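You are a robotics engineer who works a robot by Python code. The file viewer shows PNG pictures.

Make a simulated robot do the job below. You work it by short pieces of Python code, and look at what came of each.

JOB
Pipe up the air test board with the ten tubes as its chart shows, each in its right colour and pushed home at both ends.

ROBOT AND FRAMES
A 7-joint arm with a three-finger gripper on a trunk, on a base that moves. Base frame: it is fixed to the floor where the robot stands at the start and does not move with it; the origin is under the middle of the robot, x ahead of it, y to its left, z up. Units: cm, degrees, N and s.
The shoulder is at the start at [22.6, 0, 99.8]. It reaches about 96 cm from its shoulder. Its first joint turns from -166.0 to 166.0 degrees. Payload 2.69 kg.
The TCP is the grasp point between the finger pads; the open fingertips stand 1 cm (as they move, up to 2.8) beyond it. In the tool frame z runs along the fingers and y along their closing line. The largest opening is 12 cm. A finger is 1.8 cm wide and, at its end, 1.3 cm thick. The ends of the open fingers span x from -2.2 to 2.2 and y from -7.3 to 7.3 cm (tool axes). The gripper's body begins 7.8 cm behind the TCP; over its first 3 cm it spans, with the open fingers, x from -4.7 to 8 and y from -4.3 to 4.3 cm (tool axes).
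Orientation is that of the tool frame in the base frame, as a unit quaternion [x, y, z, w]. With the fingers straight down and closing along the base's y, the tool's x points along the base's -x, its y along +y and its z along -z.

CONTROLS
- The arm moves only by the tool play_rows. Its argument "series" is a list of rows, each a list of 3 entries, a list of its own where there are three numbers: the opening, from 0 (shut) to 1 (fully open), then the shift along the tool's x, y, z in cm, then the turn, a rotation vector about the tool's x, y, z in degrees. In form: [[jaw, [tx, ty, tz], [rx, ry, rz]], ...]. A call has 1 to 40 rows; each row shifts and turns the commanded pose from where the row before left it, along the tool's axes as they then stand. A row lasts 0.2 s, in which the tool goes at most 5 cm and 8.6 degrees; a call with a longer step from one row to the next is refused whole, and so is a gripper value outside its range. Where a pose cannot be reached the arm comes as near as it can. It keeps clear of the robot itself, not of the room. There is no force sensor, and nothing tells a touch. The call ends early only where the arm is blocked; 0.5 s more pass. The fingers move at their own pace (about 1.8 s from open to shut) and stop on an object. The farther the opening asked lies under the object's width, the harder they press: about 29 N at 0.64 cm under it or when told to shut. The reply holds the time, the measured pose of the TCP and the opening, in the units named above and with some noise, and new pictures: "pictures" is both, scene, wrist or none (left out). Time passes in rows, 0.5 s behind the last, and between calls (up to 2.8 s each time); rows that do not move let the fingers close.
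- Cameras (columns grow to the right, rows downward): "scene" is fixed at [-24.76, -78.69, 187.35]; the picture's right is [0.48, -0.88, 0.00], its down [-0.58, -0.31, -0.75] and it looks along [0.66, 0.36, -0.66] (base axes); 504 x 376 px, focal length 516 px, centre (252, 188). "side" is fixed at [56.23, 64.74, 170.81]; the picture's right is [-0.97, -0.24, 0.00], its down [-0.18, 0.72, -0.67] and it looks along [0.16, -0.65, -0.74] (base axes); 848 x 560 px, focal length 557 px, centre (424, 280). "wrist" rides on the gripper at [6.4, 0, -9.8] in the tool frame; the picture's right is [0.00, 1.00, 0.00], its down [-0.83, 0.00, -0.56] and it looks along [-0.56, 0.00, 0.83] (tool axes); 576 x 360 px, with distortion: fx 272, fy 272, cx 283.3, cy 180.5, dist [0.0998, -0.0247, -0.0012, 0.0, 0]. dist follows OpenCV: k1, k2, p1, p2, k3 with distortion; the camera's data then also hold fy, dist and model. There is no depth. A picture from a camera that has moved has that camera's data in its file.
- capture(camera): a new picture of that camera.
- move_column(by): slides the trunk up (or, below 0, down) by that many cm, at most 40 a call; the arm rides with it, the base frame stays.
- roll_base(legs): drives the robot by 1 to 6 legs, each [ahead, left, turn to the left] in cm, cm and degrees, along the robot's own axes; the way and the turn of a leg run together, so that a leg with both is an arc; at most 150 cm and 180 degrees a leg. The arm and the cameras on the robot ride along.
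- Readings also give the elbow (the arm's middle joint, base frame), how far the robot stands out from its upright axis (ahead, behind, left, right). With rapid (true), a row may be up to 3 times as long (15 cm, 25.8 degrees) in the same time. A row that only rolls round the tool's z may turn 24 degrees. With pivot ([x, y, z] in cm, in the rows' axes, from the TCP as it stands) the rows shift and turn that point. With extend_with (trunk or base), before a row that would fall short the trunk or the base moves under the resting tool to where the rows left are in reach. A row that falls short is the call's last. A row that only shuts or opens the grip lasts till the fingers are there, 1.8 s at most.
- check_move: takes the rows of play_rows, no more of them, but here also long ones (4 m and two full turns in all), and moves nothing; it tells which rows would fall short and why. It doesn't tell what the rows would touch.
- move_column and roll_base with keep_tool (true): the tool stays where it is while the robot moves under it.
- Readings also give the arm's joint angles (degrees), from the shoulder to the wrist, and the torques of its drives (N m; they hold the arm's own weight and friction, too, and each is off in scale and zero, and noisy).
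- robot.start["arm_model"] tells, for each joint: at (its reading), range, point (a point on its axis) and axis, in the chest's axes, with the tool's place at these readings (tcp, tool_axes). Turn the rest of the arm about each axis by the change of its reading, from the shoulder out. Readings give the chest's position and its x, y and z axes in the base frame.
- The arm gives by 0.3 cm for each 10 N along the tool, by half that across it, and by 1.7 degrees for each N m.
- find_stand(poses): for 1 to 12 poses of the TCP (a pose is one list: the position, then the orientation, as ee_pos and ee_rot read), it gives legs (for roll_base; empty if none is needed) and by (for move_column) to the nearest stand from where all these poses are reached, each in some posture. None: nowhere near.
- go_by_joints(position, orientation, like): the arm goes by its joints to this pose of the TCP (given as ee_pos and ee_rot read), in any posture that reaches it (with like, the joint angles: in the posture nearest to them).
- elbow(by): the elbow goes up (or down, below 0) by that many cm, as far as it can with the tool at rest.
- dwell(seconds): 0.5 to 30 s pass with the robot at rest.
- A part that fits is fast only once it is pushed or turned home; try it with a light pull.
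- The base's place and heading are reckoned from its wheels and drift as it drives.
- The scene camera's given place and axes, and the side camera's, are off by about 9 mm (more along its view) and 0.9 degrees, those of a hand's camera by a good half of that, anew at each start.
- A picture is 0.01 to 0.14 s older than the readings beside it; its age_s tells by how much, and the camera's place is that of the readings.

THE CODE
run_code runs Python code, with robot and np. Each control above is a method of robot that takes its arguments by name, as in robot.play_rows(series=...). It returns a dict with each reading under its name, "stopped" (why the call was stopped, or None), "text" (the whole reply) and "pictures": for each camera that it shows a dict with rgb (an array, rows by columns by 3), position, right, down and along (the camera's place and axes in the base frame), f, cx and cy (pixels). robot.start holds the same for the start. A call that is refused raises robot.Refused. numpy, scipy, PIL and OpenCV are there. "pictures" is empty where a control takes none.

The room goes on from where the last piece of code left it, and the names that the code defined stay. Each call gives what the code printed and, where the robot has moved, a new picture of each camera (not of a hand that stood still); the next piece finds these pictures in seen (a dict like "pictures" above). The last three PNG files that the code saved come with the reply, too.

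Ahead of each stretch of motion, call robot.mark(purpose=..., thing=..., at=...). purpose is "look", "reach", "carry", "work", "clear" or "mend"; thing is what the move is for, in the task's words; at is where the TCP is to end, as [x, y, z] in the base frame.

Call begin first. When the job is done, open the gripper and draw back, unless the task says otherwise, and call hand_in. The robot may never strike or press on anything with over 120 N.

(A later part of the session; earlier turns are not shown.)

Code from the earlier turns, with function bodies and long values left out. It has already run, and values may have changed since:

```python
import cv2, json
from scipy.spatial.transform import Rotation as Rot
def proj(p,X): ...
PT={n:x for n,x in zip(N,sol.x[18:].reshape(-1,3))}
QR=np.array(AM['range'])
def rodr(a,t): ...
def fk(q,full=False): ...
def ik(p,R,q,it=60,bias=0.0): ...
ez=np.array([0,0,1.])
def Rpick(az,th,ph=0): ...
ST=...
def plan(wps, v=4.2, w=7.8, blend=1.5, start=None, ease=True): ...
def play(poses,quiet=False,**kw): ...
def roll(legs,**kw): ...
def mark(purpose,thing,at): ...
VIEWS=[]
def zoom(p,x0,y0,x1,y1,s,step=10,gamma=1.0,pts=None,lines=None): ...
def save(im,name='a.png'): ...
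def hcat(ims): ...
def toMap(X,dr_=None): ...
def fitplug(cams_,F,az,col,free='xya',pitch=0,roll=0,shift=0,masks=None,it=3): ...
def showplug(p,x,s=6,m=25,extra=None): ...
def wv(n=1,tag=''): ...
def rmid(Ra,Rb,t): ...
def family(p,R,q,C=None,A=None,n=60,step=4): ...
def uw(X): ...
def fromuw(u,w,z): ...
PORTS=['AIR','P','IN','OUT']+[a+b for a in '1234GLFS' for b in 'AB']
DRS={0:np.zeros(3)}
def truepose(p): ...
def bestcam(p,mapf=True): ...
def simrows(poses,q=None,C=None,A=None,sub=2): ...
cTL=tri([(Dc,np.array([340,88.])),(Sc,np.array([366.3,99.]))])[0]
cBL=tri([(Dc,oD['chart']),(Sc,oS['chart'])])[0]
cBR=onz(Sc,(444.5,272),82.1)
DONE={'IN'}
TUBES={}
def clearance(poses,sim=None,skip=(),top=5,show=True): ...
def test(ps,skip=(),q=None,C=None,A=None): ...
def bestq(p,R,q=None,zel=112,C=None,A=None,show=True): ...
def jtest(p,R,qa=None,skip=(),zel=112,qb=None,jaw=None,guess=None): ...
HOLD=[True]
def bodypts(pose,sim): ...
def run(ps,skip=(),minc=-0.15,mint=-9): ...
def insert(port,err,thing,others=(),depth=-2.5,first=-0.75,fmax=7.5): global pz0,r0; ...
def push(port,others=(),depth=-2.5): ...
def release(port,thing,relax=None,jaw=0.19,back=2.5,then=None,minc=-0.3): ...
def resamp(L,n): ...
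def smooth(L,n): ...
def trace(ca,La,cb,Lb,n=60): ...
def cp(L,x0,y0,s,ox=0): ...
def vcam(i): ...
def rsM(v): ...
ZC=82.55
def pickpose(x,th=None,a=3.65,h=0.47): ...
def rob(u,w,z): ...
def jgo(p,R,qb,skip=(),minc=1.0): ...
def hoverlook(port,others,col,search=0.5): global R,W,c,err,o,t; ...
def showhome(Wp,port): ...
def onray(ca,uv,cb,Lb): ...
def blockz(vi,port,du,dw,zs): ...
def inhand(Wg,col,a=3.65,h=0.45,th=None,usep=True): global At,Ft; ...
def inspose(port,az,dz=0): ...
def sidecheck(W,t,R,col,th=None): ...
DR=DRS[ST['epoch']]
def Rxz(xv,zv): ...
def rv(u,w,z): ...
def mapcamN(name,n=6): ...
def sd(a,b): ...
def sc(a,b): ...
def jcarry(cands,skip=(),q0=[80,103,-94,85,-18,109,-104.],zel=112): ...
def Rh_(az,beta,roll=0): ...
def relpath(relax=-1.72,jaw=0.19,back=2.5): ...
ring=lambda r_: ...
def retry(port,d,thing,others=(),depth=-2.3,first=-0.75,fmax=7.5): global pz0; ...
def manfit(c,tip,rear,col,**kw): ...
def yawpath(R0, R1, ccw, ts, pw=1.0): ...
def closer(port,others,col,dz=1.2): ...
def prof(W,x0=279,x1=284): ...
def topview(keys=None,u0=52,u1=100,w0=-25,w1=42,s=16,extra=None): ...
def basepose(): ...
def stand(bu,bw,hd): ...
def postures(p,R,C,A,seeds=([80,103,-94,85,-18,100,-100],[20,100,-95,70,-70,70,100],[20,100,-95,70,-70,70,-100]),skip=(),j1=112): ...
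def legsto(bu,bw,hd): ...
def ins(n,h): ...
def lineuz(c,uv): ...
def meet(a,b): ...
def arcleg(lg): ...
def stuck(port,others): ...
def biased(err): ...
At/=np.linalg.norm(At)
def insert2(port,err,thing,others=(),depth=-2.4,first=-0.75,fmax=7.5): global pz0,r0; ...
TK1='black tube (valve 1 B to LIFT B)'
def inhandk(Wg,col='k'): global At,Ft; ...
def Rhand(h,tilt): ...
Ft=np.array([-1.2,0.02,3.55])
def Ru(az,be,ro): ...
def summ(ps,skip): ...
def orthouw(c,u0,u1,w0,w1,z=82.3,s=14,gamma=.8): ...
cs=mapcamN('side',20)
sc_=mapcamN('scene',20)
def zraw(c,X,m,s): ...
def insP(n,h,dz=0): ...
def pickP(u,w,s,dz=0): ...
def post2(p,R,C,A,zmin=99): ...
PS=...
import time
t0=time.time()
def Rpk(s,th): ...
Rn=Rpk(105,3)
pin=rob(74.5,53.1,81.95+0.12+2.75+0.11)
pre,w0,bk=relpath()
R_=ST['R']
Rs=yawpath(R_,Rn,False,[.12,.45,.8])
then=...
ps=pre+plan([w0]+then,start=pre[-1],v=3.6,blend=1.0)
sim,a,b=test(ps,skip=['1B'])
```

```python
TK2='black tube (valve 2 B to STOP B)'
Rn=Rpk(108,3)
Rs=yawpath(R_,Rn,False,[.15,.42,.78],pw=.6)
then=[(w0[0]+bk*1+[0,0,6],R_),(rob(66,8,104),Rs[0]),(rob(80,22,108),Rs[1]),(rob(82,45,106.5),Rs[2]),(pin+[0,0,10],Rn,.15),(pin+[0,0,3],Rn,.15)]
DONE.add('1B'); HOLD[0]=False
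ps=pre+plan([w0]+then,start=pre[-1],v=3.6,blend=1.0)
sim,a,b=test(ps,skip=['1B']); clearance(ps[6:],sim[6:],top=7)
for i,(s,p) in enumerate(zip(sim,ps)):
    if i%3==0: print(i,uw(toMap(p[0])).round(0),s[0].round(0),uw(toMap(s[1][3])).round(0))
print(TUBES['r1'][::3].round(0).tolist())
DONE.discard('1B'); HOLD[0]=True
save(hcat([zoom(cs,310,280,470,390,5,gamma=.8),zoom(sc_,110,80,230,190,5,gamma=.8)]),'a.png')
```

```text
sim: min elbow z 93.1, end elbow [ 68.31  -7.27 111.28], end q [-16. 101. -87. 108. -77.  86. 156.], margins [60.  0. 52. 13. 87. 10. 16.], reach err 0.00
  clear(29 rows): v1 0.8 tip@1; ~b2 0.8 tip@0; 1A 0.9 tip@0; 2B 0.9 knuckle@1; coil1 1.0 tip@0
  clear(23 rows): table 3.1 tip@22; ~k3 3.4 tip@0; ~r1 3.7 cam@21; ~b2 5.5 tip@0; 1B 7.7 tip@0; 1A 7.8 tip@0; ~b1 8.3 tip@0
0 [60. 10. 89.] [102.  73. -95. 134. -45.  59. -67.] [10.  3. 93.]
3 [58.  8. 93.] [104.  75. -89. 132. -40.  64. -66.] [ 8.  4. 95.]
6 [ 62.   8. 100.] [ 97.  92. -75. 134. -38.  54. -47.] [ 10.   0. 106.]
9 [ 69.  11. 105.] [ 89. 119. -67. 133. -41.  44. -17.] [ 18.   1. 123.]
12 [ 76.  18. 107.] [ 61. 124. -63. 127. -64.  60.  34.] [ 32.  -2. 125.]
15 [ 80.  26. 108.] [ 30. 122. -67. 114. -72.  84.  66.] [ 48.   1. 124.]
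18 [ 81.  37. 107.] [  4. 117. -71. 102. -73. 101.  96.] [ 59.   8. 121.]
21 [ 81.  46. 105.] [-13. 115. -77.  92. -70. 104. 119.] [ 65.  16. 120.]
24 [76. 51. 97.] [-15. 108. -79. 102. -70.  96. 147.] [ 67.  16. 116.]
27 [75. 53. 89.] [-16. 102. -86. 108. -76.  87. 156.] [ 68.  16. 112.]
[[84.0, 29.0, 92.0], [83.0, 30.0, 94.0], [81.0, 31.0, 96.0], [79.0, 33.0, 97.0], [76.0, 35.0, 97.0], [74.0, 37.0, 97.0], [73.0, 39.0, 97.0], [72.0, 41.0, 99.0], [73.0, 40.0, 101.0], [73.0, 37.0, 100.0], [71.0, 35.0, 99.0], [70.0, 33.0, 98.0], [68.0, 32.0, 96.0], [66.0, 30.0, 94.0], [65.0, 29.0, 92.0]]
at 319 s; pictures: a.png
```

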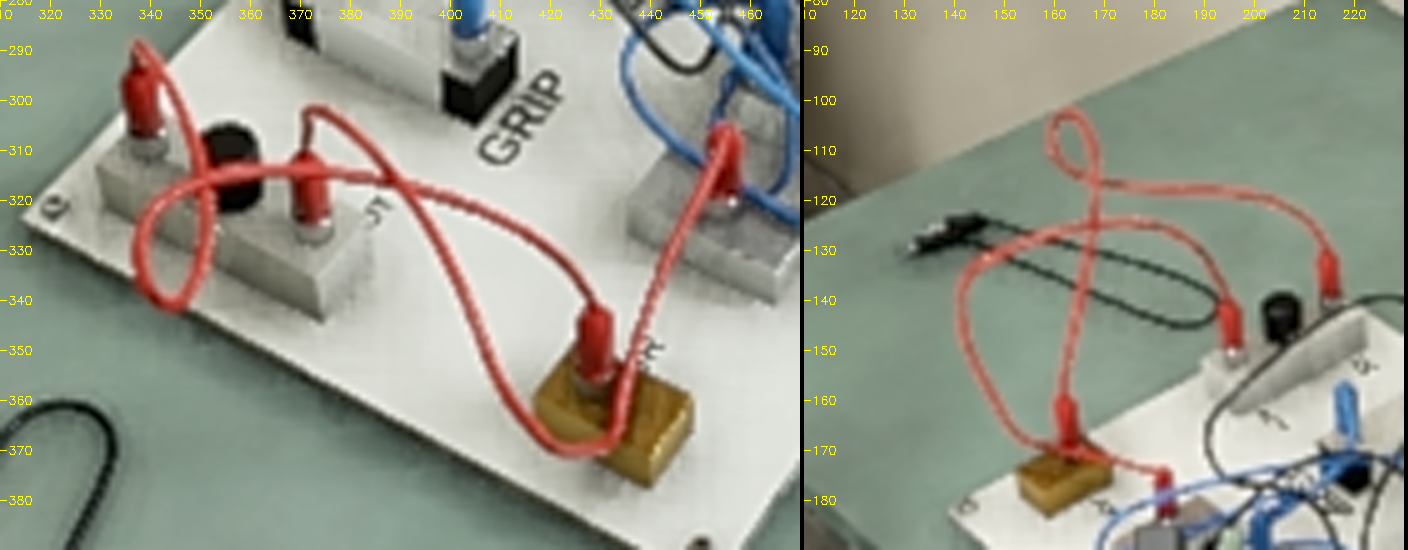

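```python
ps=pre+plan([w0,then[0]],start=pre[-1],v=3.6,blend=1.0)
ps=pre+plan([w0]+then,start=pre[-1],v=3.8,blend=1.0)
HOLD[0]=False; DONE.add('1B')
sim,a,b=test(ps,skip=['1B'])
mark('reach',TK2,ps[-1][0]); r=play(ps)
Wh=wv(1,'over k2 leg'); cb=bestcam(Wh)
save(hcat([orthouw(cb,66,84,42,64,z=82.3,s=36),orthouw(mapcamN('side',4),66,84,42,64,z=82.3,s=24)]),'a.png')
t,R=truepose(Wh); print(uw(toMap(t)))
```

```text
sim: min elbow z 93.1, end elbow [ 68.31  -7.27 111.29], end q [-16. 101. -87. 108. -77.  86. 156.], margins [60.  0. 52. 13. 87. 10. 16.], reach err 0.00
  clear(28 rows): v1 0.8 tip@1; ~b2 0.8 tip@0; 1A 0.9 tip@0; 2B 0.9 knuckle@1; coil1 1.0 tip@0
t 326.4 pos [86.99 25.07 88.22] err [-0.12  0.17  0.29] rot err [-0.16  0.13  0.21] open 1.87 stopped None
  q [-15.6, 107.2, -90.8, 108.1, -72.5, 81.4, 154.9] elbow [68.05, -6.7, 114.63] chest z 104.03
  view 93 over k2 leg cam-cmd [-0.29  0.12  0.26] [-0.06  0.2   0.3 ]
[74.26 53.17 88.2 ]
at 326 s; pictures: scene, wrist, side, a.png
```

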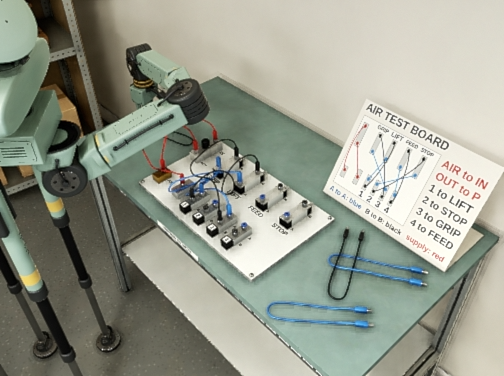

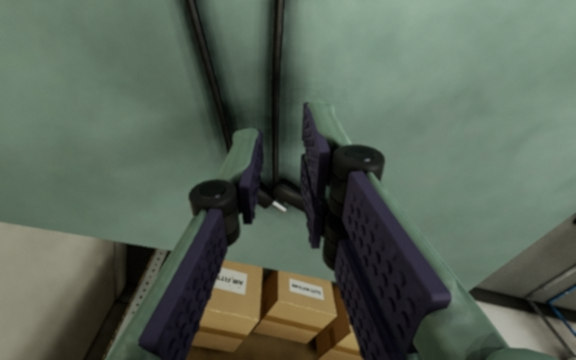

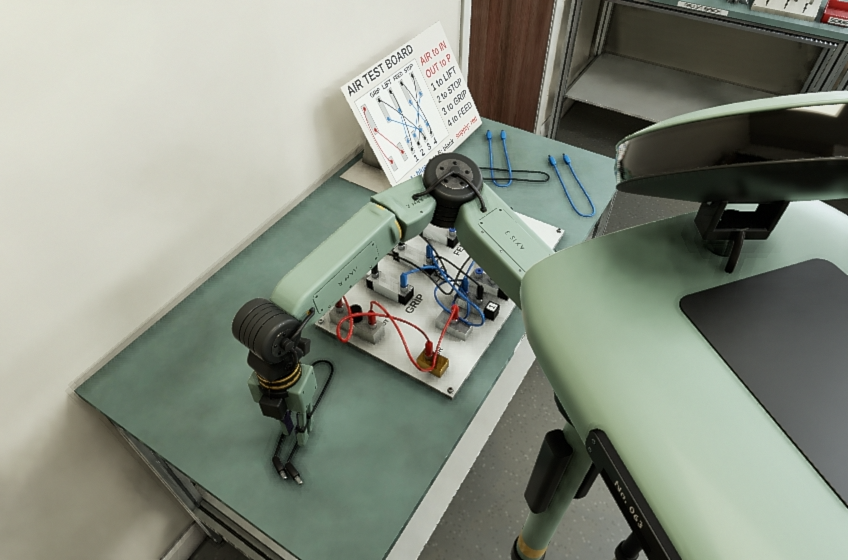

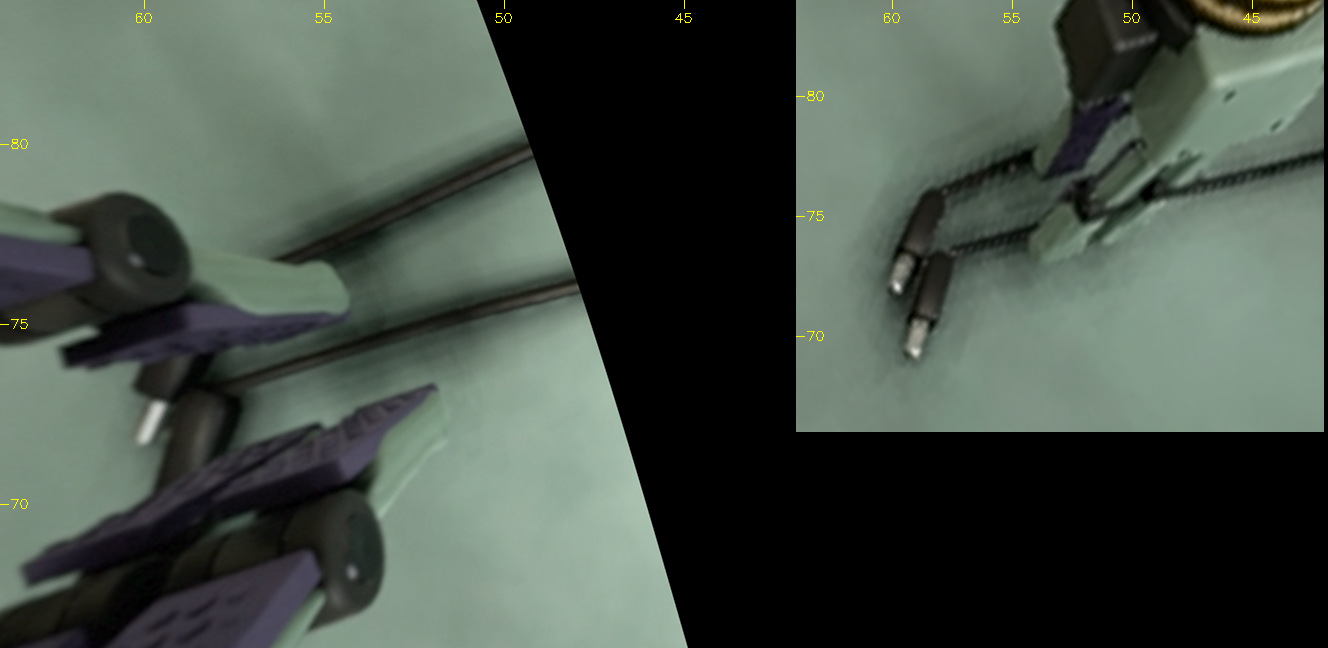

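```python
pc=ST['p']+rv(74.58-74.26,0,84.95-88.2); R=ST['R']
ps=plan([(pc,R,.14)],v=2.0); ps+=[(pc,R,.02)]
pd=pc+rv(-2.3,-2.5,.15)
ps+=plan([(pd,R,.02)],v=1.2,start=ps[-1])
mark('work',TK2,pd); r=run(ps,minc=-.35)
Wg=wv(1,'k2 leg drawn'); cs=mapcamN('side',4)
save(hcat([orthouw(bestcam(Wg),64,82,42,64,z=82.4,s=30),orthouw(cs,64,86,36,64,z=82.4,s=26)]),'a.png')
```

```text
sim: min elbow z 112.8, end elbow [ 66.31  -8.89 113.76], end q [-11. 106. -94. 115. -76.  77. 157.], margins [148.  18.  53.  32.  88.  34.  15.], reach err 0.00
  clear(10 rows): table -0.1 tip@5; ~r1 2.0 cam@9; ~r2 9.0 forearm@9; ~k3 11.6 elbow@3; OUT 12.1 cam@9
t 329.3 pos [84.42 23.23 85.06] err [0.03 0.   0.23] rot err [-0.08  0.06 -0.2 ] open 0.44 stopped None
  q [-11.2, 105.3, -92.6, 114.8, -75.8, 78.7, 157.3] elbow [66.09, -8.8, 113.12] chest z 104.03
  view 94 k2 leg drawn cam-cmd [-0.09  0.01  0.31] [-0.1   0.16 -0.21]
at 329 s; pictures: scene, wrist, side, a.png
```

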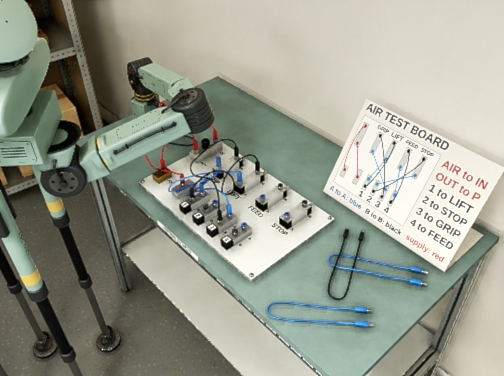

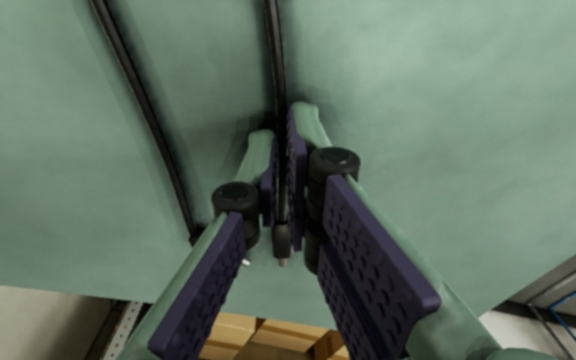

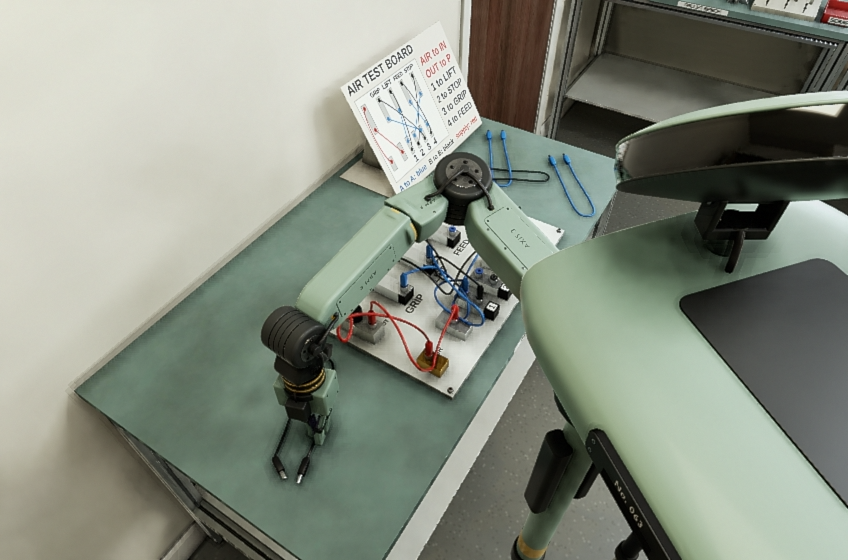

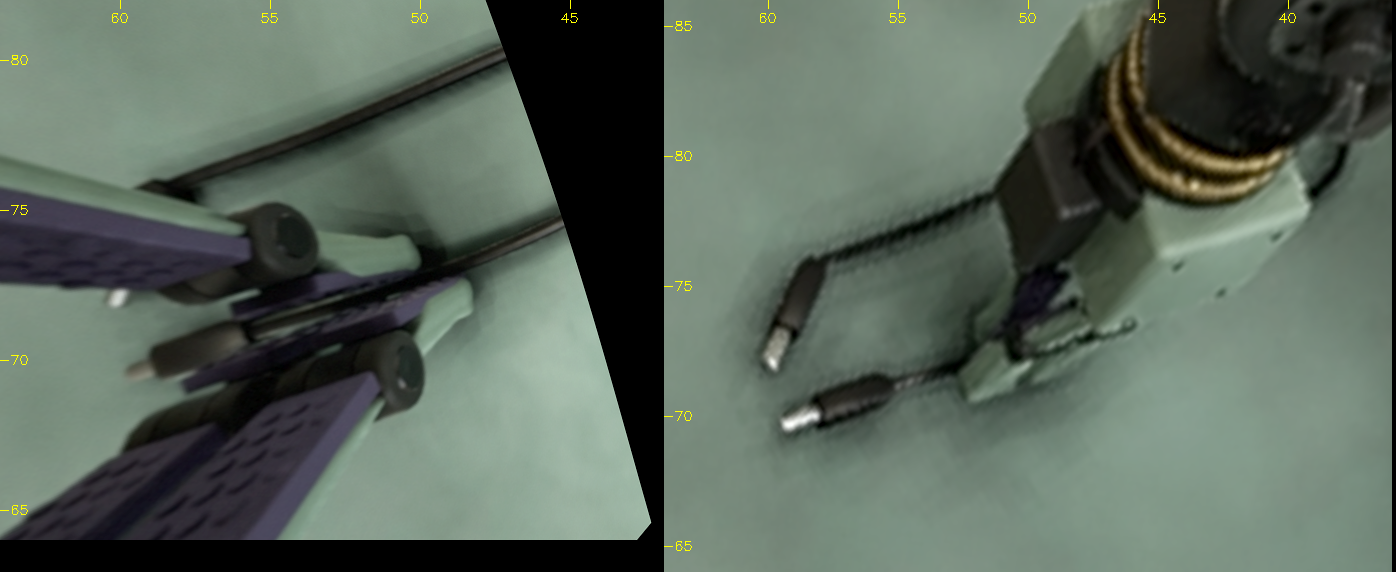

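```python
xs=manfit(cs,proj(cs,[fromuw(69.55,59.45,82.4)])[0],proj(cs,[fromuw(71.25,55.2,82.4)])[0],'k')
pp,Rp=pickpose(xs); t,R=truepose(Wg); pc=pp-(t-ST['p']); Rc=ST['R']@R.T@Rp
ps=[(ST['p'],ST['R'],.19)]; ps+=plan([((ST['p']+pc)/2+[0,0,.2],rmid(ST['R'],Rc,.5),.19),(pc+[0,0,.15],Rc,.19)],v=2.2,w=6,start=ps[-1])
mark('reach',TK2,pc); r=run(ps,minc=-.35)
Wh=wv(1,'astride k2 plug'); cb=bestcam(Wh)
x1,e,E=fitplug([cb],xs[:3],xs[3],'k',shift=14); print(x1,uw(x1[:3]),e)
pp,Rp=pickpose(x1); t,R=truepose(Wh); print('to go',uw(toMap(pp)-toMap(t)),np.degrees(Rot.from_matrix(Rp@R.T).as_rotvec()))
save(showplug(cb,x1,6,25),'a.png')
```

```text
fit [84.99 32.55 82.55 91.44  0.    0.  ] [70.07 58.07 82.55] 0.35 len 4.57
  sim: min elbow z 109.0, end elbow [ 66.13 -10.54 108.96], end q [ -9.  98. -90. 115. -74.  69. 152.], margins [153.  19.  54.  32.  88.  37.  15.], reach err 0.00
  clear(6 rows): table 0.0 tip@0; ~r1 2.0 cam@0; ~r2 6.3 forearm@5; ~k3 8.5 elbow@5; ~b2 11.0 elbow@5
t 331.2 pos [84.8  28.4  85.45] err [ 0.12 -0.16  0.15] rot err [ 0.02 -0.15 -0.3 ] open 2.23 stopped None
  q [-9.3, 97.3, -89.0, 114.9, -74.0, 69.7, 152.7] elbow [66.26, -10.58, 108.37] chest z 104.03
  view 95 astride k2 plug cam-cmd [-0.07 -0.06  0.25] [ 0.08  0.09 -0.12]
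[84.96 32.25 82.55 93.59  0.    0.  ] [70.15 57.78 82.55] 1.085968175368602
to go [ 0.07 -0.17 -0.08] [-0.14  0.13  2.16]
at 331 s; pictures: scene, wrist, side, a.png
```

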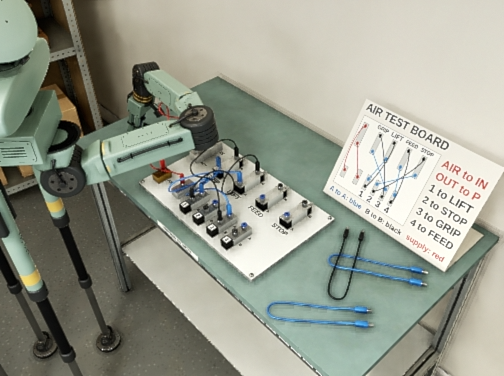

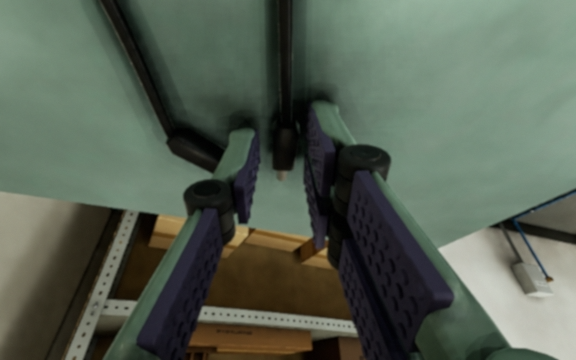

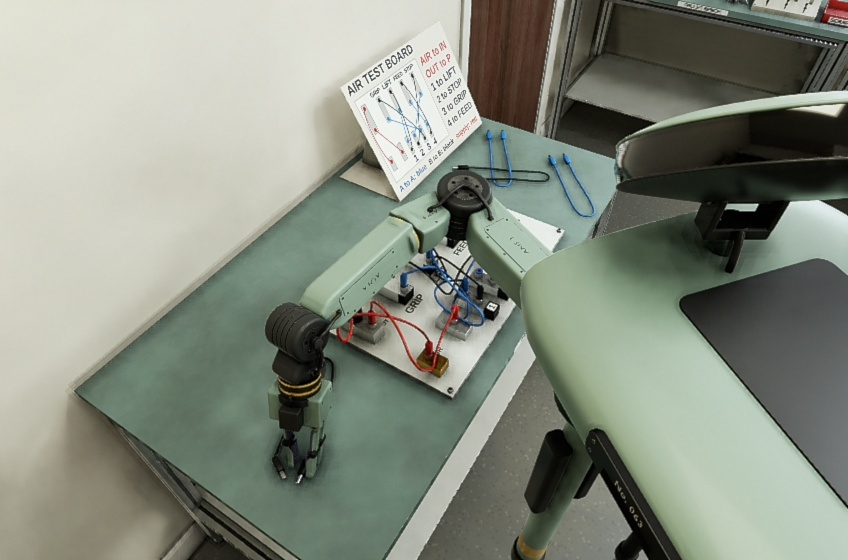

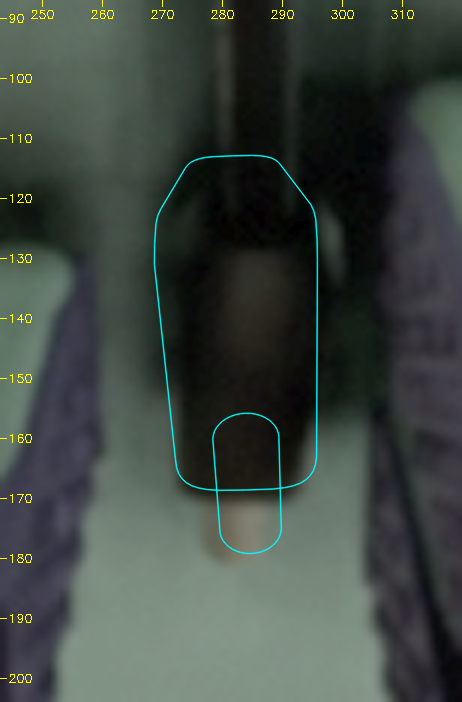

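```python
pc=ST['p']+[0,0,-.12]; R=ST['R']
r=play([(pc,R,.19),(pc,R,0.0)])
Wg=wv(1,'gripped k2 first'); im=inhandk(Wg); HOLD[0]=True; save(im,'a.png')
print(basepose(), ST['last']['robot x, y, heading']); print({k:v for k,v in ST['last'].items() if k not in('pictures','text')})
print(uw(cBL),uw(cBR),uw(cTL))
```

```text
t 332.1 pos [84.67 28.58 85.3 ] err [-0.01  0.02  0.12] rot err [ 0.1  -0.23 -0.32] open 1.32 stopped None
  q [-9.2, 97.2, -89.1, 114.9, -74.1, 69.7, 152.7] elbow [66.03, -10.72, 108.38] chest z 104.03
  view 96 gripped k2 first cam-cmd [ 0.04 -0.03  0.3 ] [ 0.1  -0.03 -0.22]
  in hand [-1.44 -0.04  3.6 ] 1.08 pitch free [-1.34 -0.01  3.56] [1.8 7.8] 1.2
  Ft [-1.55 -0.07  3.67]
(np.float64(16.71458860191634), np.float64(41.769391121033266), np.float64(-39.40826154031315)) [28.93, 34.01, -59.4]
{'stopped': None, 't': 332.1, 'ee_pos': [84.67, 28.58, 85.3], 'ee_rot': [0.697, -0.696, -0.122, -0.126], 'opening': 1.32, 'joint angles': [-9.2, 97.2, -89.1, 114.9, -74.1, 69.7, 152.7], 'joint torques': [-0.12, 15.63, 9.65, -1.82, 0.18, -0.57, 0.08], 'elbow': [66.03, -10.72, 108.38], "joints allow a turn about the tool's z of": [20.0, -320.0], 'trunk travel left (down, up)': [-61.5, -0.2], 'robot x, y, heading': [28.93, 34.01, -59.4], 'stands out': [64.3, 30.6, 48.5, 30.6], 'chest position': [35.5, 23.2, 104.03], 'chest axes': [[0.5091, -0.8607, 0.0], [0.8607, 0.5091, 0.0], [0.0, 0.0, 1.0]]}
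[95.28 -8.63 82.55] [ 95.04 -50.92  82.1 ] [110.37  -8.86 108.55]
at 332 s; pictures: scene, wrist, side, a.png
```

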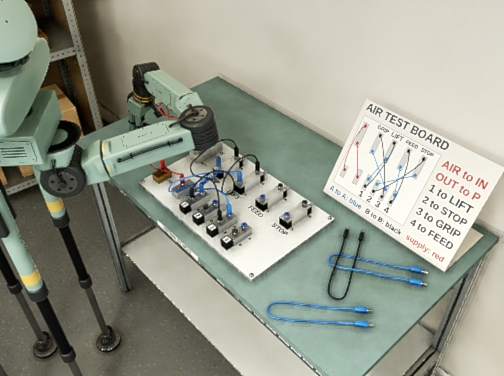

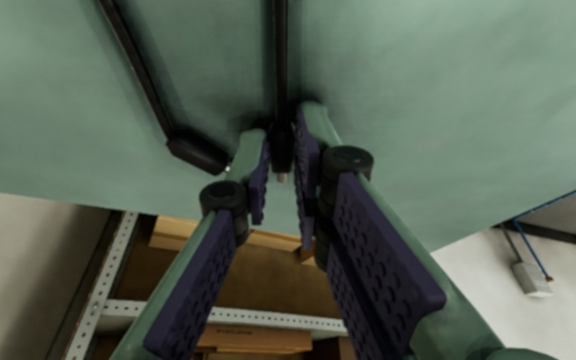

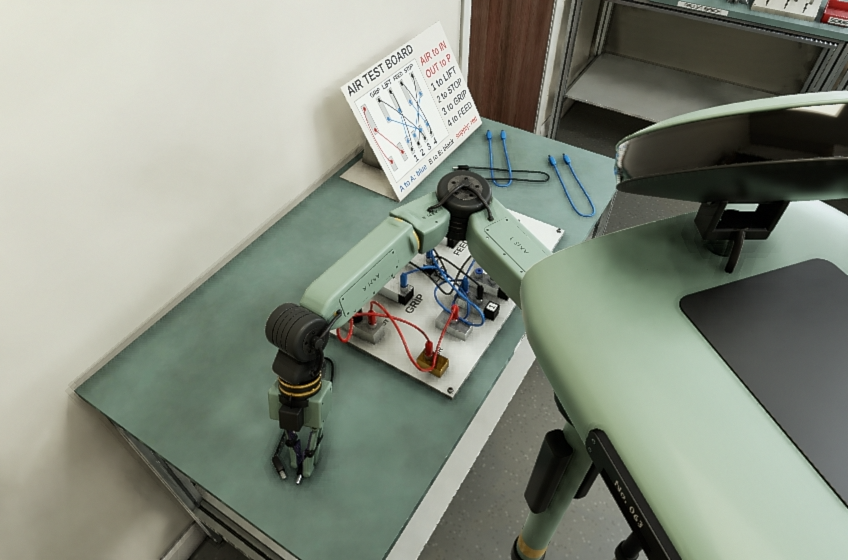

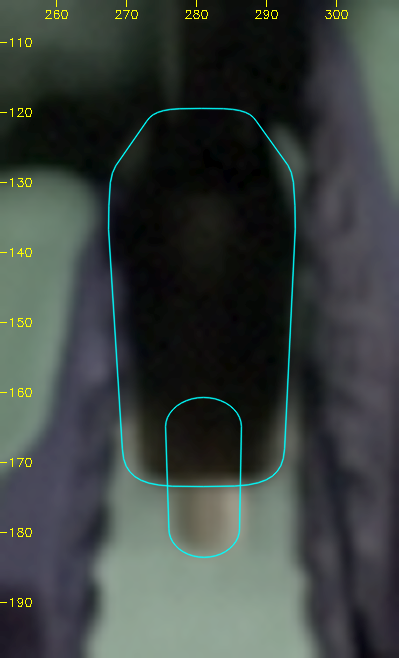

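```python
Ft=np.array([-1.5,0.0,3.64])
PS={'FA80':insP('FA',80),'FB55':insP('FB',55),'SA80':insP('SA',80),'SB80':insP('SB',80),'4A60':insP('4A',60),'4A75':insP('4A',75),'4B45':insP('4B',45),'4B60':insP('4B',60),
 'b4':pickP(70.5,-44.5,-50),'b3':pickP(90.5,-46.5,-62),'k4':pickP(88,-24.2,28),'tri':pickP(65,-26,-110)}
print(list(PS))
for st in [(17,8,-35),(17,15,-40),(17,20,-40),(17,25,-45),(12,18,-40),(17,22,-55),(10,12,-30)]:
    C,A=stand(*st); o=[post2(p,R,C,A,102) for k,(p,R) in PS.items()]
    print(st,uw(toMap(C+A@fk(np.zeros(7),True)[2][1] if False else C)).round(0),[int(x[0]) for x in o],[x[2].round(0).tolist() for x in o[4:8]])
```

```text
['FA80', 'FB55', 'SA80', 'SB80', '4A60', '4A75', '4B45', '4B60', 'b4', 'b3', 'k4', 'tri']
(17, 8, -35) [ 27.   1. 104.] [27, 19, 39, 39, 3, 13, -99, 0, 27, 31, 36, 13] [[19.0, -37.0, 107.0], [27.0, -32.0, 82.0], [0.0, 0.0, 0.0], [15.0, -34.0, 110.0]]
(17, 15, -40) [ 27.   7. 104.] [35, 26, 39, 38, 12, 22, -99, 9, 33, 32, 12, 19] [[21.0, -25.0, 82.0], [28.0, -27.0, 81.0], [0.0, 0.0, 0.0], [18.0, -23.0, 82.0]]
(17, 20, -40) [ 27.  12. 104.] [42, 32, 33, 32, 20, 30, 7, 17, 35, 34, 18, 20] [[22.0, -20.0, 82.0], [24.0, -26.0, 90.0], [9.0, -20.0, 105.0], [20.0, -18.0, 81.0]]
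(17, 25, -45) [ 26.  16. 104.] [40, 39, 28, 26, 27, 38, 14, 24, 33, 25, 24, 21] [[23.0, -18.0, 82.0], [23.0, -26.0, 103.0], [14.0, -13.0, 83.0], [20.0, -16.0, 82.0]]
(12, 18, -40) [ 22.  10. 104.] [44, 38, 35, 32, 22, 33, 7, 18, 34, 29, 19, 21] [[22.0, -23.0, 81.0], [24.0, -30.0, 90.0], [8.0, -26.0, 104.0], [18.0, -23.0, 82.0]]
(17, 22, -55) [ 24.  12. 104.] [44, 37, 35, 33, 21, 32, 7, 18, 33, 32, 18, 20] [[23.0, -23.0, 80.0], [24.0, -29.0, 90.0], [9.0, -26.0, 106.0], [18.0, -23.0, 82.0]]
(10, 12, -30) [ 21.   6. 104.] [44, 34, 38, 36, 17, 29, 3, 14, 33, 33, 15, 19] [[22.0, -26.0, 81.0], [26.0, -30.0, 85.0], [15.0, -28.0, 120.0], [19.0, -24.0, 80.0]]
at 332 s; pictures: none, as the robot has not moved
```

```python
R0=ST['R']; p0=ST['p']
R1=insP('SB',22)[1]
Rs=yawpath(R0,R1,True,[.12,.45,.8],pw=1.2)
wps=[(p0+[0,0,4],R0),(rob(75,57,100),Rs[0]),(rob(88,55,110),Rs[1]),(rob(100,45,113),Rs[2]),(rob(103,32,112),R1)]
ps=plan(wps); sim,a,b=test(ps); clearance(ps[3:],sim[3:])
for i,(s,p) in enumerate(zip(sim,ps)):
    if i%3==0 or i==len(ps)-1: print(i,uw(toMap(p[0])).round(0),s[0].round(0),uw(toMap(s[1][3])).round(0))
print(legsto(17,22,-42),arcleg(legsto(17,22,-42)))
```

```text
sim: min elbow z 105.4, end elbow [ 54.32 -18.84 105.42], end q [  13.   90.  -66.  102. -119.   51.   33.], margins [131.   6.  60.  32.  43.   8.  19.], reach err 0.00
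  clear(21 rows): table 1.6 plug@0; ~r1 3.4 cam@1; ~k3 6.1 elbow@20; ~r2 7.4 forearm@0; ~b2 8.2 elbow@20
  clear(18 rows): ~k3 6.1 elbow@17; ~b2 8.2 elbow@17; 3B 8.5 elbow@17; 3A 9.4 elbow@17; ~r1 9.4 cam@0
0 [71. 56. 87.] [ -9.  98. -87. 115. -73.  71. 153.] [ 67.  13. 109.]
3 [74. 57. 98.] [-17. 107. -79.  99. -63.  87. 140.] [ 67.  17. 115.]
6 [ 81.  56. 105.] [-26. 112. -78.  81. -70. 102. 117.] [ 67.  23. 118.]
9 [ 88.  55. 110.] [-33. 118. -82.  68. -82. 107.  90.] [ 66.  27. 121.]
12 [ 94.  50. 111.] [-22. 116. -77.  79. -97.  97.  75.] [ 66.  21. 120.]
15 [100.  45. 113.] [ -11.  108.  -71.   89. -113.   84.   59.] [ 66.  14. 116.]
18 [102.  35. 112.] [   9.   95.  -67.  101. -121.   60.   43.] [ 61.   3. 108.]
20 [103.  32. 112.] [  13.   90.  -66.  102. -119.   51.   33.] [ 59.   1. 105.]
[12.77095921823164, -15.093471622155366, -2.5917384596868516] [13.11015337370451, -14.802054767196116, -2.5917384596868516]
at 332 s; pictures: none, as the robot has not moved
```

```python
R1=Ru(22,48,0)
print(uw(toMap(R1[:,2])-toMap([0,0,0])).round(2))
Rs=yawpath(R0,R1,True,[.12,.45,.8],pw=1.0)
wps=[(p0+[0,0,4],R0),(rob(75,57,99),Rs[0]),(rob(88,54,107),Rs[1]),(rob(98,44,110),Rs[2]),(rob(101,32,109),R1)]
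ps=plan(wps); sim,a,b=test(ps); clearance(ps[3:],sim[3:])
for i,(s,p) in enumerate(zip(sim,ps)):
    if i%3==0 or i==len(ps)-1: print(i,uw(toMap(p[0])).round(0),s[0].round(0),uw(toMap(s[1][3])).round(0))
C,A=stand(17,22,-42); q1=sim[-1][0]; pf,Rf=fk(q1); pf=C+A@pf; Rf=A@Rf; print('after roll',uw(toMap(pf)))
for h in (70,80):
    pe,Re=insP('SB',h,2.2)
    ps2=plan([(rob(93,0,106),rmid(Rf,Re,.5)),(pe+[0,0,7],Re),(pe,Re)],start=(pf,Rf,0)); sim2,a,b=test(ps2,skip=['SB'],q=q1,C=C,A=A)
    print([uw(toMap(s[1][3])).round(0).tolist() for s in sim2[::2]])
```

```text
[ 0.62  0.25 -0.74]
  sim: min elbow z 109.3, end elbow [ 58.67 -16.04 110.59], end q [  5.  98. -65.  88. -99.  77.  23.], margins [134.   9.  60.  32.  64.  10.  19.], reach err 0.00
  clear(18 rows): table 1.6 plug@0; ~r1 3.5 cam@1; ~r2 7.4 forearm@0; ~k3 8.8 elbow@0; ~b2 11.4 elbow@0
  clear(15 rows): ~k3 9.9 elbow@14; ~r1 10.0 cam@0; wall 12.0 tip@14; ~b2 12.0 elbow@14; table 12.7 plug@0
0 [71. 56. 87.] [ -9.  98. -87. 115. -73.  71. 153.] [ 67.  13. 109.]
3 [75. 57. 98.] [-18. 107. -79.  98. -63.  88. 138.] [ 67.  18. 115.]
6 [ 83.  55. 104.] [-26. 111. -79.  79. -71. 102. 110.] [ 68.  23. 118.]
9 [ 90.  52. 108.] [-27. 115. -81.  70. -81. 103.  81.] [ 67.  24. 120.]
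12 [ 96.  46. 109.] [-17. 112. -75.  76. -94.  95.  58.] [ 66.  18. 118.]
15 [100.  36. 109.] [   0.  102.  -67.   87. -100.   81.   33.] [ 63.   8. 113.]
17 [101.  32. 109.] [  5.  98. -65.  88. -99.  77.  23.] [ 62.   5. 111.]
after roll [100.76   8.43 109.  ]
  sim: min elbow z 87.0, end elbow [ 32.7  -36.49  86.99], end q [ 34.  58. -50.  82. -62.  97. -62.], margins [130.  28.  84.  49.  66.  18. 110.], reach err 0.00
  clear(12 rows): table 1.8 elbow@11; c4 3.8 plug@11; board 5.8 elbow@11; SA 6.3 tip@11; c3 8.8 plug@11
[[59.0, -18.0, 109.0], [55.0, -23.0, 103.0], [51.0, -24.0, 97.0], [47.0, -25.0, 93.0], [46.0, -24.0, 91.0], [45.0, -23.0, 88.0]]
  sim: min elbow z 90.6, end elbow [ 35.14 -38.14  90.64], end q [ 30.  65. -54.  71. -55. 103. -71.], margins [134.  28.  84.  52.  67.  10. 101.], reach err 0.00
  clear(12 rows): table 2.7 elbow@11; c4 3.8 plug@11; board 5.2 elbow@10; SA 6.4 tip@11; c3 8.8 plug@11
[[59.0, -18.0, 109.0], [55.0, -22.0, 103.0], [52.0, -24.0, 98.0], [50.0, -24.0, 94.0], [49.0, -24.0, 93.0], [48.0, -24.0, 91.0]]
at 332 s; pictures: none, as the robot has not moved
```

```python
mark('carry',TK2,insP('SB',75,2.2)[0])
r=run(ps)
cs=mapcamN('side',4); save(zoom(cs,160,180,460,500,3,step=20,gamma=.8),'a.png')
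```

```text
sim: min elbow z 109.3, end elbow [ 58.67 -16.04 110.59], end q [  5.  98. -65.  88. -99.  77.  23.], margins [134.   9.  60.  32.  64.  10.  19.], reach err 0.00
  clear(18 rows): table 1.6 plug@0; ~r1 3.5 cam@1; ~r2 7.4 forearm@0; ~k3 8.8 elbow@0; ~b2 11.4 elbow@0
t 336.2 pos [104.77  -4.17 109.32] err [-0.03 -0.18  0.32] rot err [-0.19 -0.09 -0.24] open 1.32 stopped None
  q [5.6, 99.8, -65.6, 87.5, -97.6, 75.7, 23.2] elbow [58.46, -16.28, 111.34] chest z 103.8
at 336 s; pictures: scene, wrist, side, a.png
```

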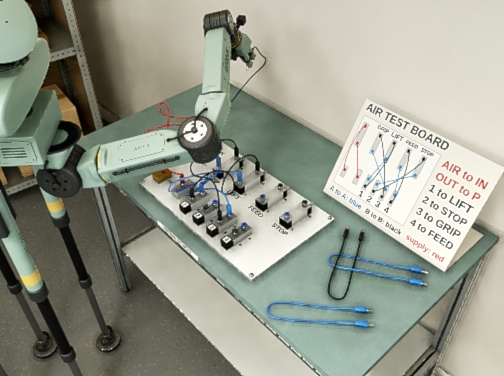

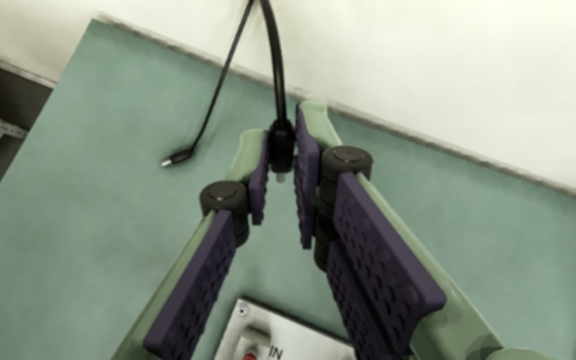

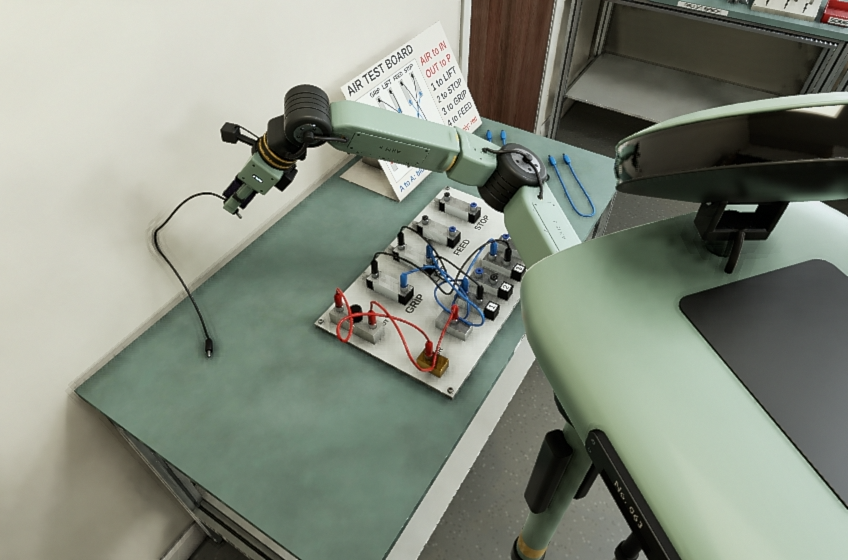

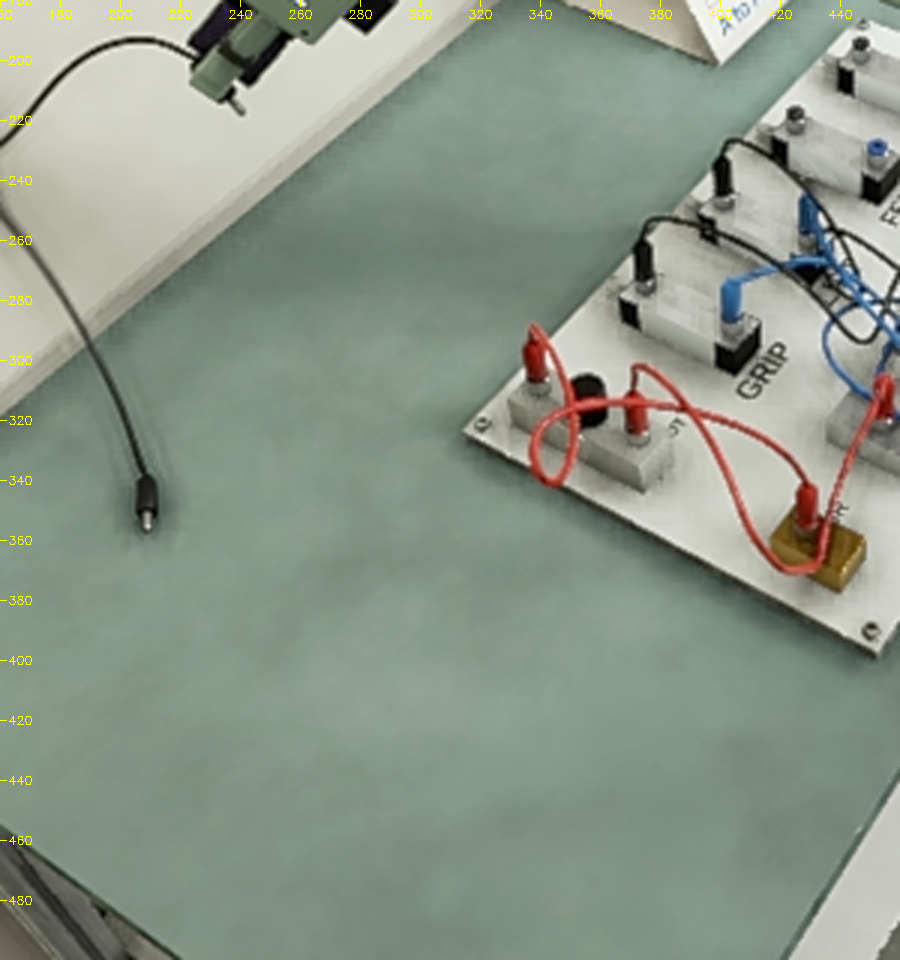

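```python
r=roll([arcleg(legsto(17,22,-42))])
DRS[ST['epoch']]=DR.copy()
print(basepose(),uw(toMap(ST['p'])))
Wr=wv(1,'after roll'); cb=vcam(len(VIEWS)-1)
cs=mapcamN('side',4)
save(hcat([zoom(cs,160,130,480,400,2.6,step=20,gamma=.8),zoom(Wr,0,0,576,360,1.5,step=40,pts=proj(cb,[PT[n] for n in PORTS if n not in DONE]))]),'a.png')
```

```text
t: 338.6
ee_pos: [96.2, -26.58, 109.24]
ee_rot: [0.933, -0.008, 0.359, 0.005]
opening: 1.32
joint angles: [5.5, 99.9, -65.7, 87.4, -97.6, 75.8, 23.4]
joint torques: [0.13, 19.82, 10.41, -1.7, -0.42, -1.2, -0.03]
elbow: [49.35, -35.93, 111.26]
trunk travel left (down, up): [-61.5, -0.2]
robot x, y, heading: [22.56, 15.04, -62.4]
stands out: [74.6, 30.6, 48.9, 30.6]
chest position: [28.21, 3.99, 103.63]
chest axes: [[0.467, -0.8843, -0.0002], [0.8843, 0.467, 0.0], [0.0001, -0.0002, 1.0]]
(np.float64(17.213981066845736), np.float64(21.764681496398076), np.float64(-42.40826154031315)) [100.65   7.83 109.24]
  view 97 after roll cam-cmd [-0.18 -0.15 -0.02] [-0.12  0.01  0.02]
at 339 s; pictures: scene, wrist, side, a.png
```

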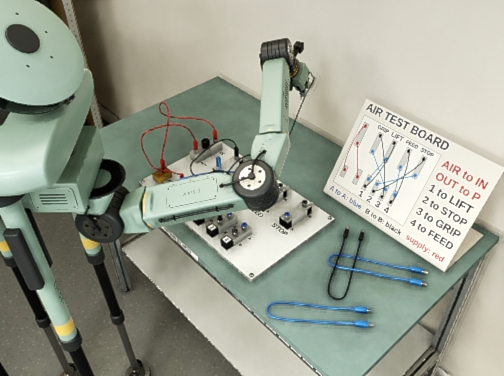

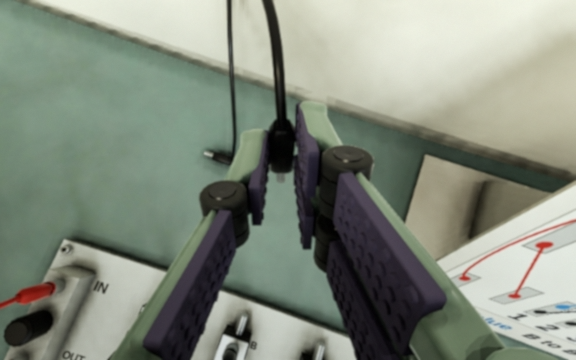

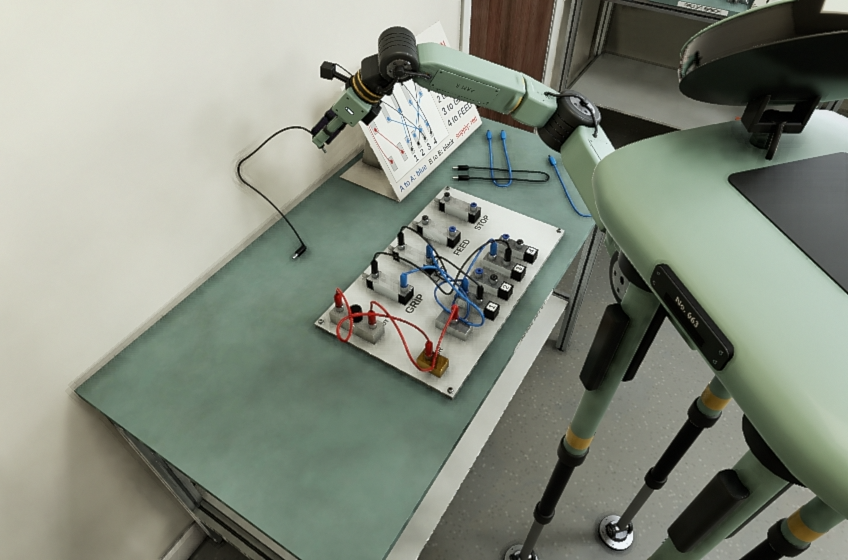

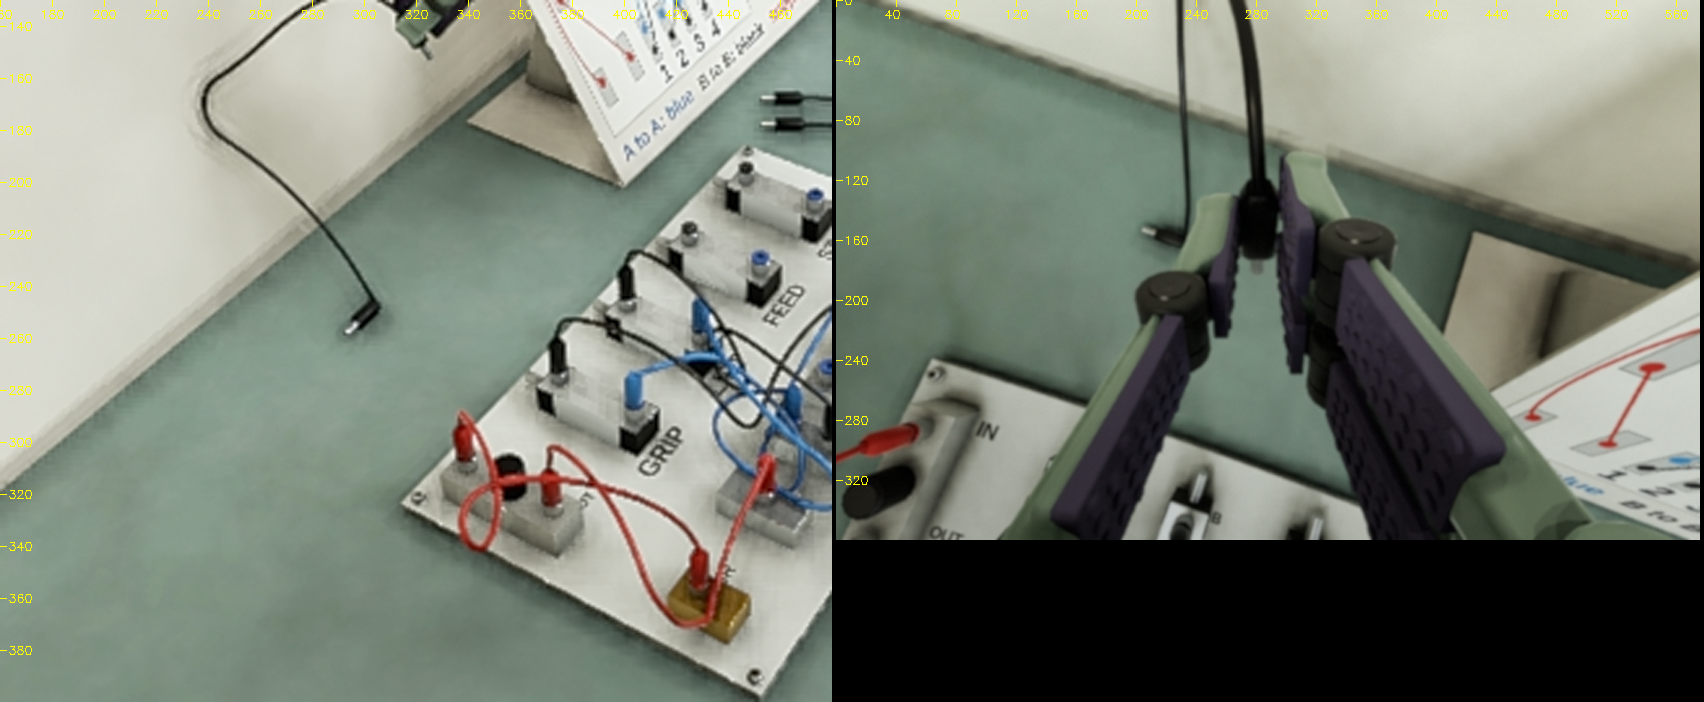

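```python
Rf=ST['R']
for h in (36,44,52):
    pe,Re=insP('SB',h,3.0)
    ps2=plan([(rob(93,-2,105),rmid(Rf,Re,.55)),(pe+[0,0,5]+rv(.5,.5,0),Re),(pe,Re)]); print(h); sim2,a,b=test(ps2,skip=['SB'])
    print([uw(toMap(s[1][3])).round(0).tolist() for s in sim2[::2]])
    pi_,_=insP('SB',h,-1.6); ps3=ps2+plan([(pi_,Re,.11)],start=ps2[-1]); sim3=simrows(ps3); clearance(ps3[-1:],sim3[-1:],skip=['SB'],top=7); print(uw(toMap(sim3[-1][1][3])))
```

```text
36
  sim: min elbow z 82.9, end elbow [ 22.37 -32.54  82.86], end q [ 55.  52. -63. 115. -82.  66. -32.], margins [109.  26.  82.  31.  66.  41. 140.], reach err 0.00
  clear(10 rows): c4 4.6 plug@9; table 5.7 forearm@9; SA 6.8 knuckle@9; board 7.3 plug@9; c3 9.2 plug@9
[[58.0, -19.0, 110.0], [51.0, -25.0, 102.0], [43.0, -27.0, 95.0], [37.0, -26.0, 88.0], [34.0, -24.0, 84.0]]
  clear(1 rows): c4 -0.0 plug@0; SA 2.5 knuckle@0; board 2.7 plug@0; table 3.2 forearm@0; c3 7.3 tip@0; FB 7.9 tip@0; v4 9.5 body@0
[ 32.43 -20.9   80.16]
44
  sim: min elbow z 83.2, end elbow [ 24.57 -33.52  83.2 ], end q [ 50.  53. -58. 108. -75.  73. -40.], margins [114.  27.  83.  37.  67.  41. 132.], reach err 0.00
  clear(10 rows): table 4.1 forearm@9; c4 4.6 plug@9; SA 6.9 tip@9; board 7.3 plug@9; c3 9.2 plug@9
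[[58.0, -19.0, 110.0], [51.0, -25.0, 102.0], [44.0, -27.0, 94.0], [39.0, -26.0, 88.0], [36.0, -24.0, 84.0]]
  clear(1 rows): c4 -0.0 plug@0; table 2.1 forearm@0; board 2.7 plug@0; SA 2.9 knuckle@0; c3 7.6 tip@0; FB 8.1 tip@0; FA 9.6 tip@0
[ 34.88 -21.31  80.64]
52
  sim: min elbow z 84.1, end elbow [ 26.81 -34.68  84.08], end q [ 45.  54. -55. 101. -69.  80. -47.], margins [119.  27.  83.  43.  67.  35. 125.], reach err 0.00
  clear(10 rows): table 3.2 forearm@9; c4 4.6 plug@9; SA 7.0 tip@9; board 7.3 plug@9; c3 9.2 plug@9
[[58.0, -19.0, 110.0], [52.0, -25.0, 101.0], [45.0, -26.0, 94.0], [41.0, -25.0, 88.0], [39.0, -24.0, 85.0]]
  clear(1 rows): c4 -0.0 plug@0; table 0.8 forearm@0; board 2.7 plug@0; SA 3.3 knuckle@0; c3 7.8 tip@0; FB 8.3 tip@0; FA 9.7 tip@0
[ 37.41 -21.9   81.66]
at 339 s; pictures: none, as the robot has not moved
```

```python
pe,Re=insP('SB',44,10.0); pe=pe+rv(.5,.5,0)
qb=bestq(pe,Re,np.array([50,100,-85,108,-35,70,-70.]),114); jtest(pe,Re,qb=qb,skip=['SB'])
ph,_=insP('SB',44,2.5); pi_,_=insP('SB',44,-1.6)
ps3=plan([(ph,Re),(pi_,Re)],start=(pe,Re,0)); sim3,a,b=test(ps3,skip=['SB'],q=qb); print(uw(toMap(sim3[-1][1][3])))
```

```text
  bestq [ 60. 105. -92. 108. -11.  40. -75.] [ 17.52 -36.35 112.6 ]
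  joint path uwz [[98.0, 4.0, 107.0], [95.0, 1.0, 105.0], [91.0, -1.0, 103.0], [88.0, -4.0, 102.0], [85.0, -7.0, 102.0], [83.0, -11.0, 102.0], [81.0, -15.0, 102.0]]
  sim: min elbow z 111.3, end elbow [ 17.52 -36.35 112.6 ], end q [ 60. 105. -92. 108. -11.  40. -75.], margins [104.  19.  55.  39.  71.  41.  97.], reach err 0.00
  clear(20 rows): FB 10.1 plug@13; c3 11.2 plug@14; c4 11.6 plug@19; LB 11.9 plug@10; SA 12.1 plug@19
  sim: min elbow z 105.6, end elbow [ 17.31 -37.44 105.64], end q [  59.   94. -101.  108.  -16.   37.  -84.], margins [104.  21.  46.  39. 148.  75.  88.], reach err 0.00
  clear(5 rows): c4 -0.0 plug@4; board 2.7 plug@4; SA 2.9 knuckle@4; table 3.9 plug@4; c3 7.6 tip@4
[ 30.23 -29.35 105.64]
at 339 s; pictures: none, as the robot has not moved
```

```python
r=jgo(pe,Re,qb,skip=['SB'])
Wr=wv(1,'above SB'); cb=vcam(len(VIEWS)-1)
cs=mapcamN('side',4)
save(hcat([zoom(cs,260,100,520,340,3,step=20,gamma=.8),zoom(Wr,100,0,480,360,2,step=40,pts=proj(cb,[PT[n] for n in PORTS if n not in DONE]))]),'a.png')
```

```text
t 342.0 pos [ 71.39 -40.09 101.84] err [-0.1  -0.08  0.21] rot err [0.28 0.14 0.32] open 1.32 stopped None
  q [59.7, 102.8, -89.9, 107.5, -14.4, 41.3, -71.5] elbow [17.38, -36.85, 111.36] chest z 103.66
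  view 98 above SB cam-cmd [-0.17 -0.13  0.26] [0.2  0.17 0.09]
at 342 s; pictures: scene, wrist, side, a.png
```

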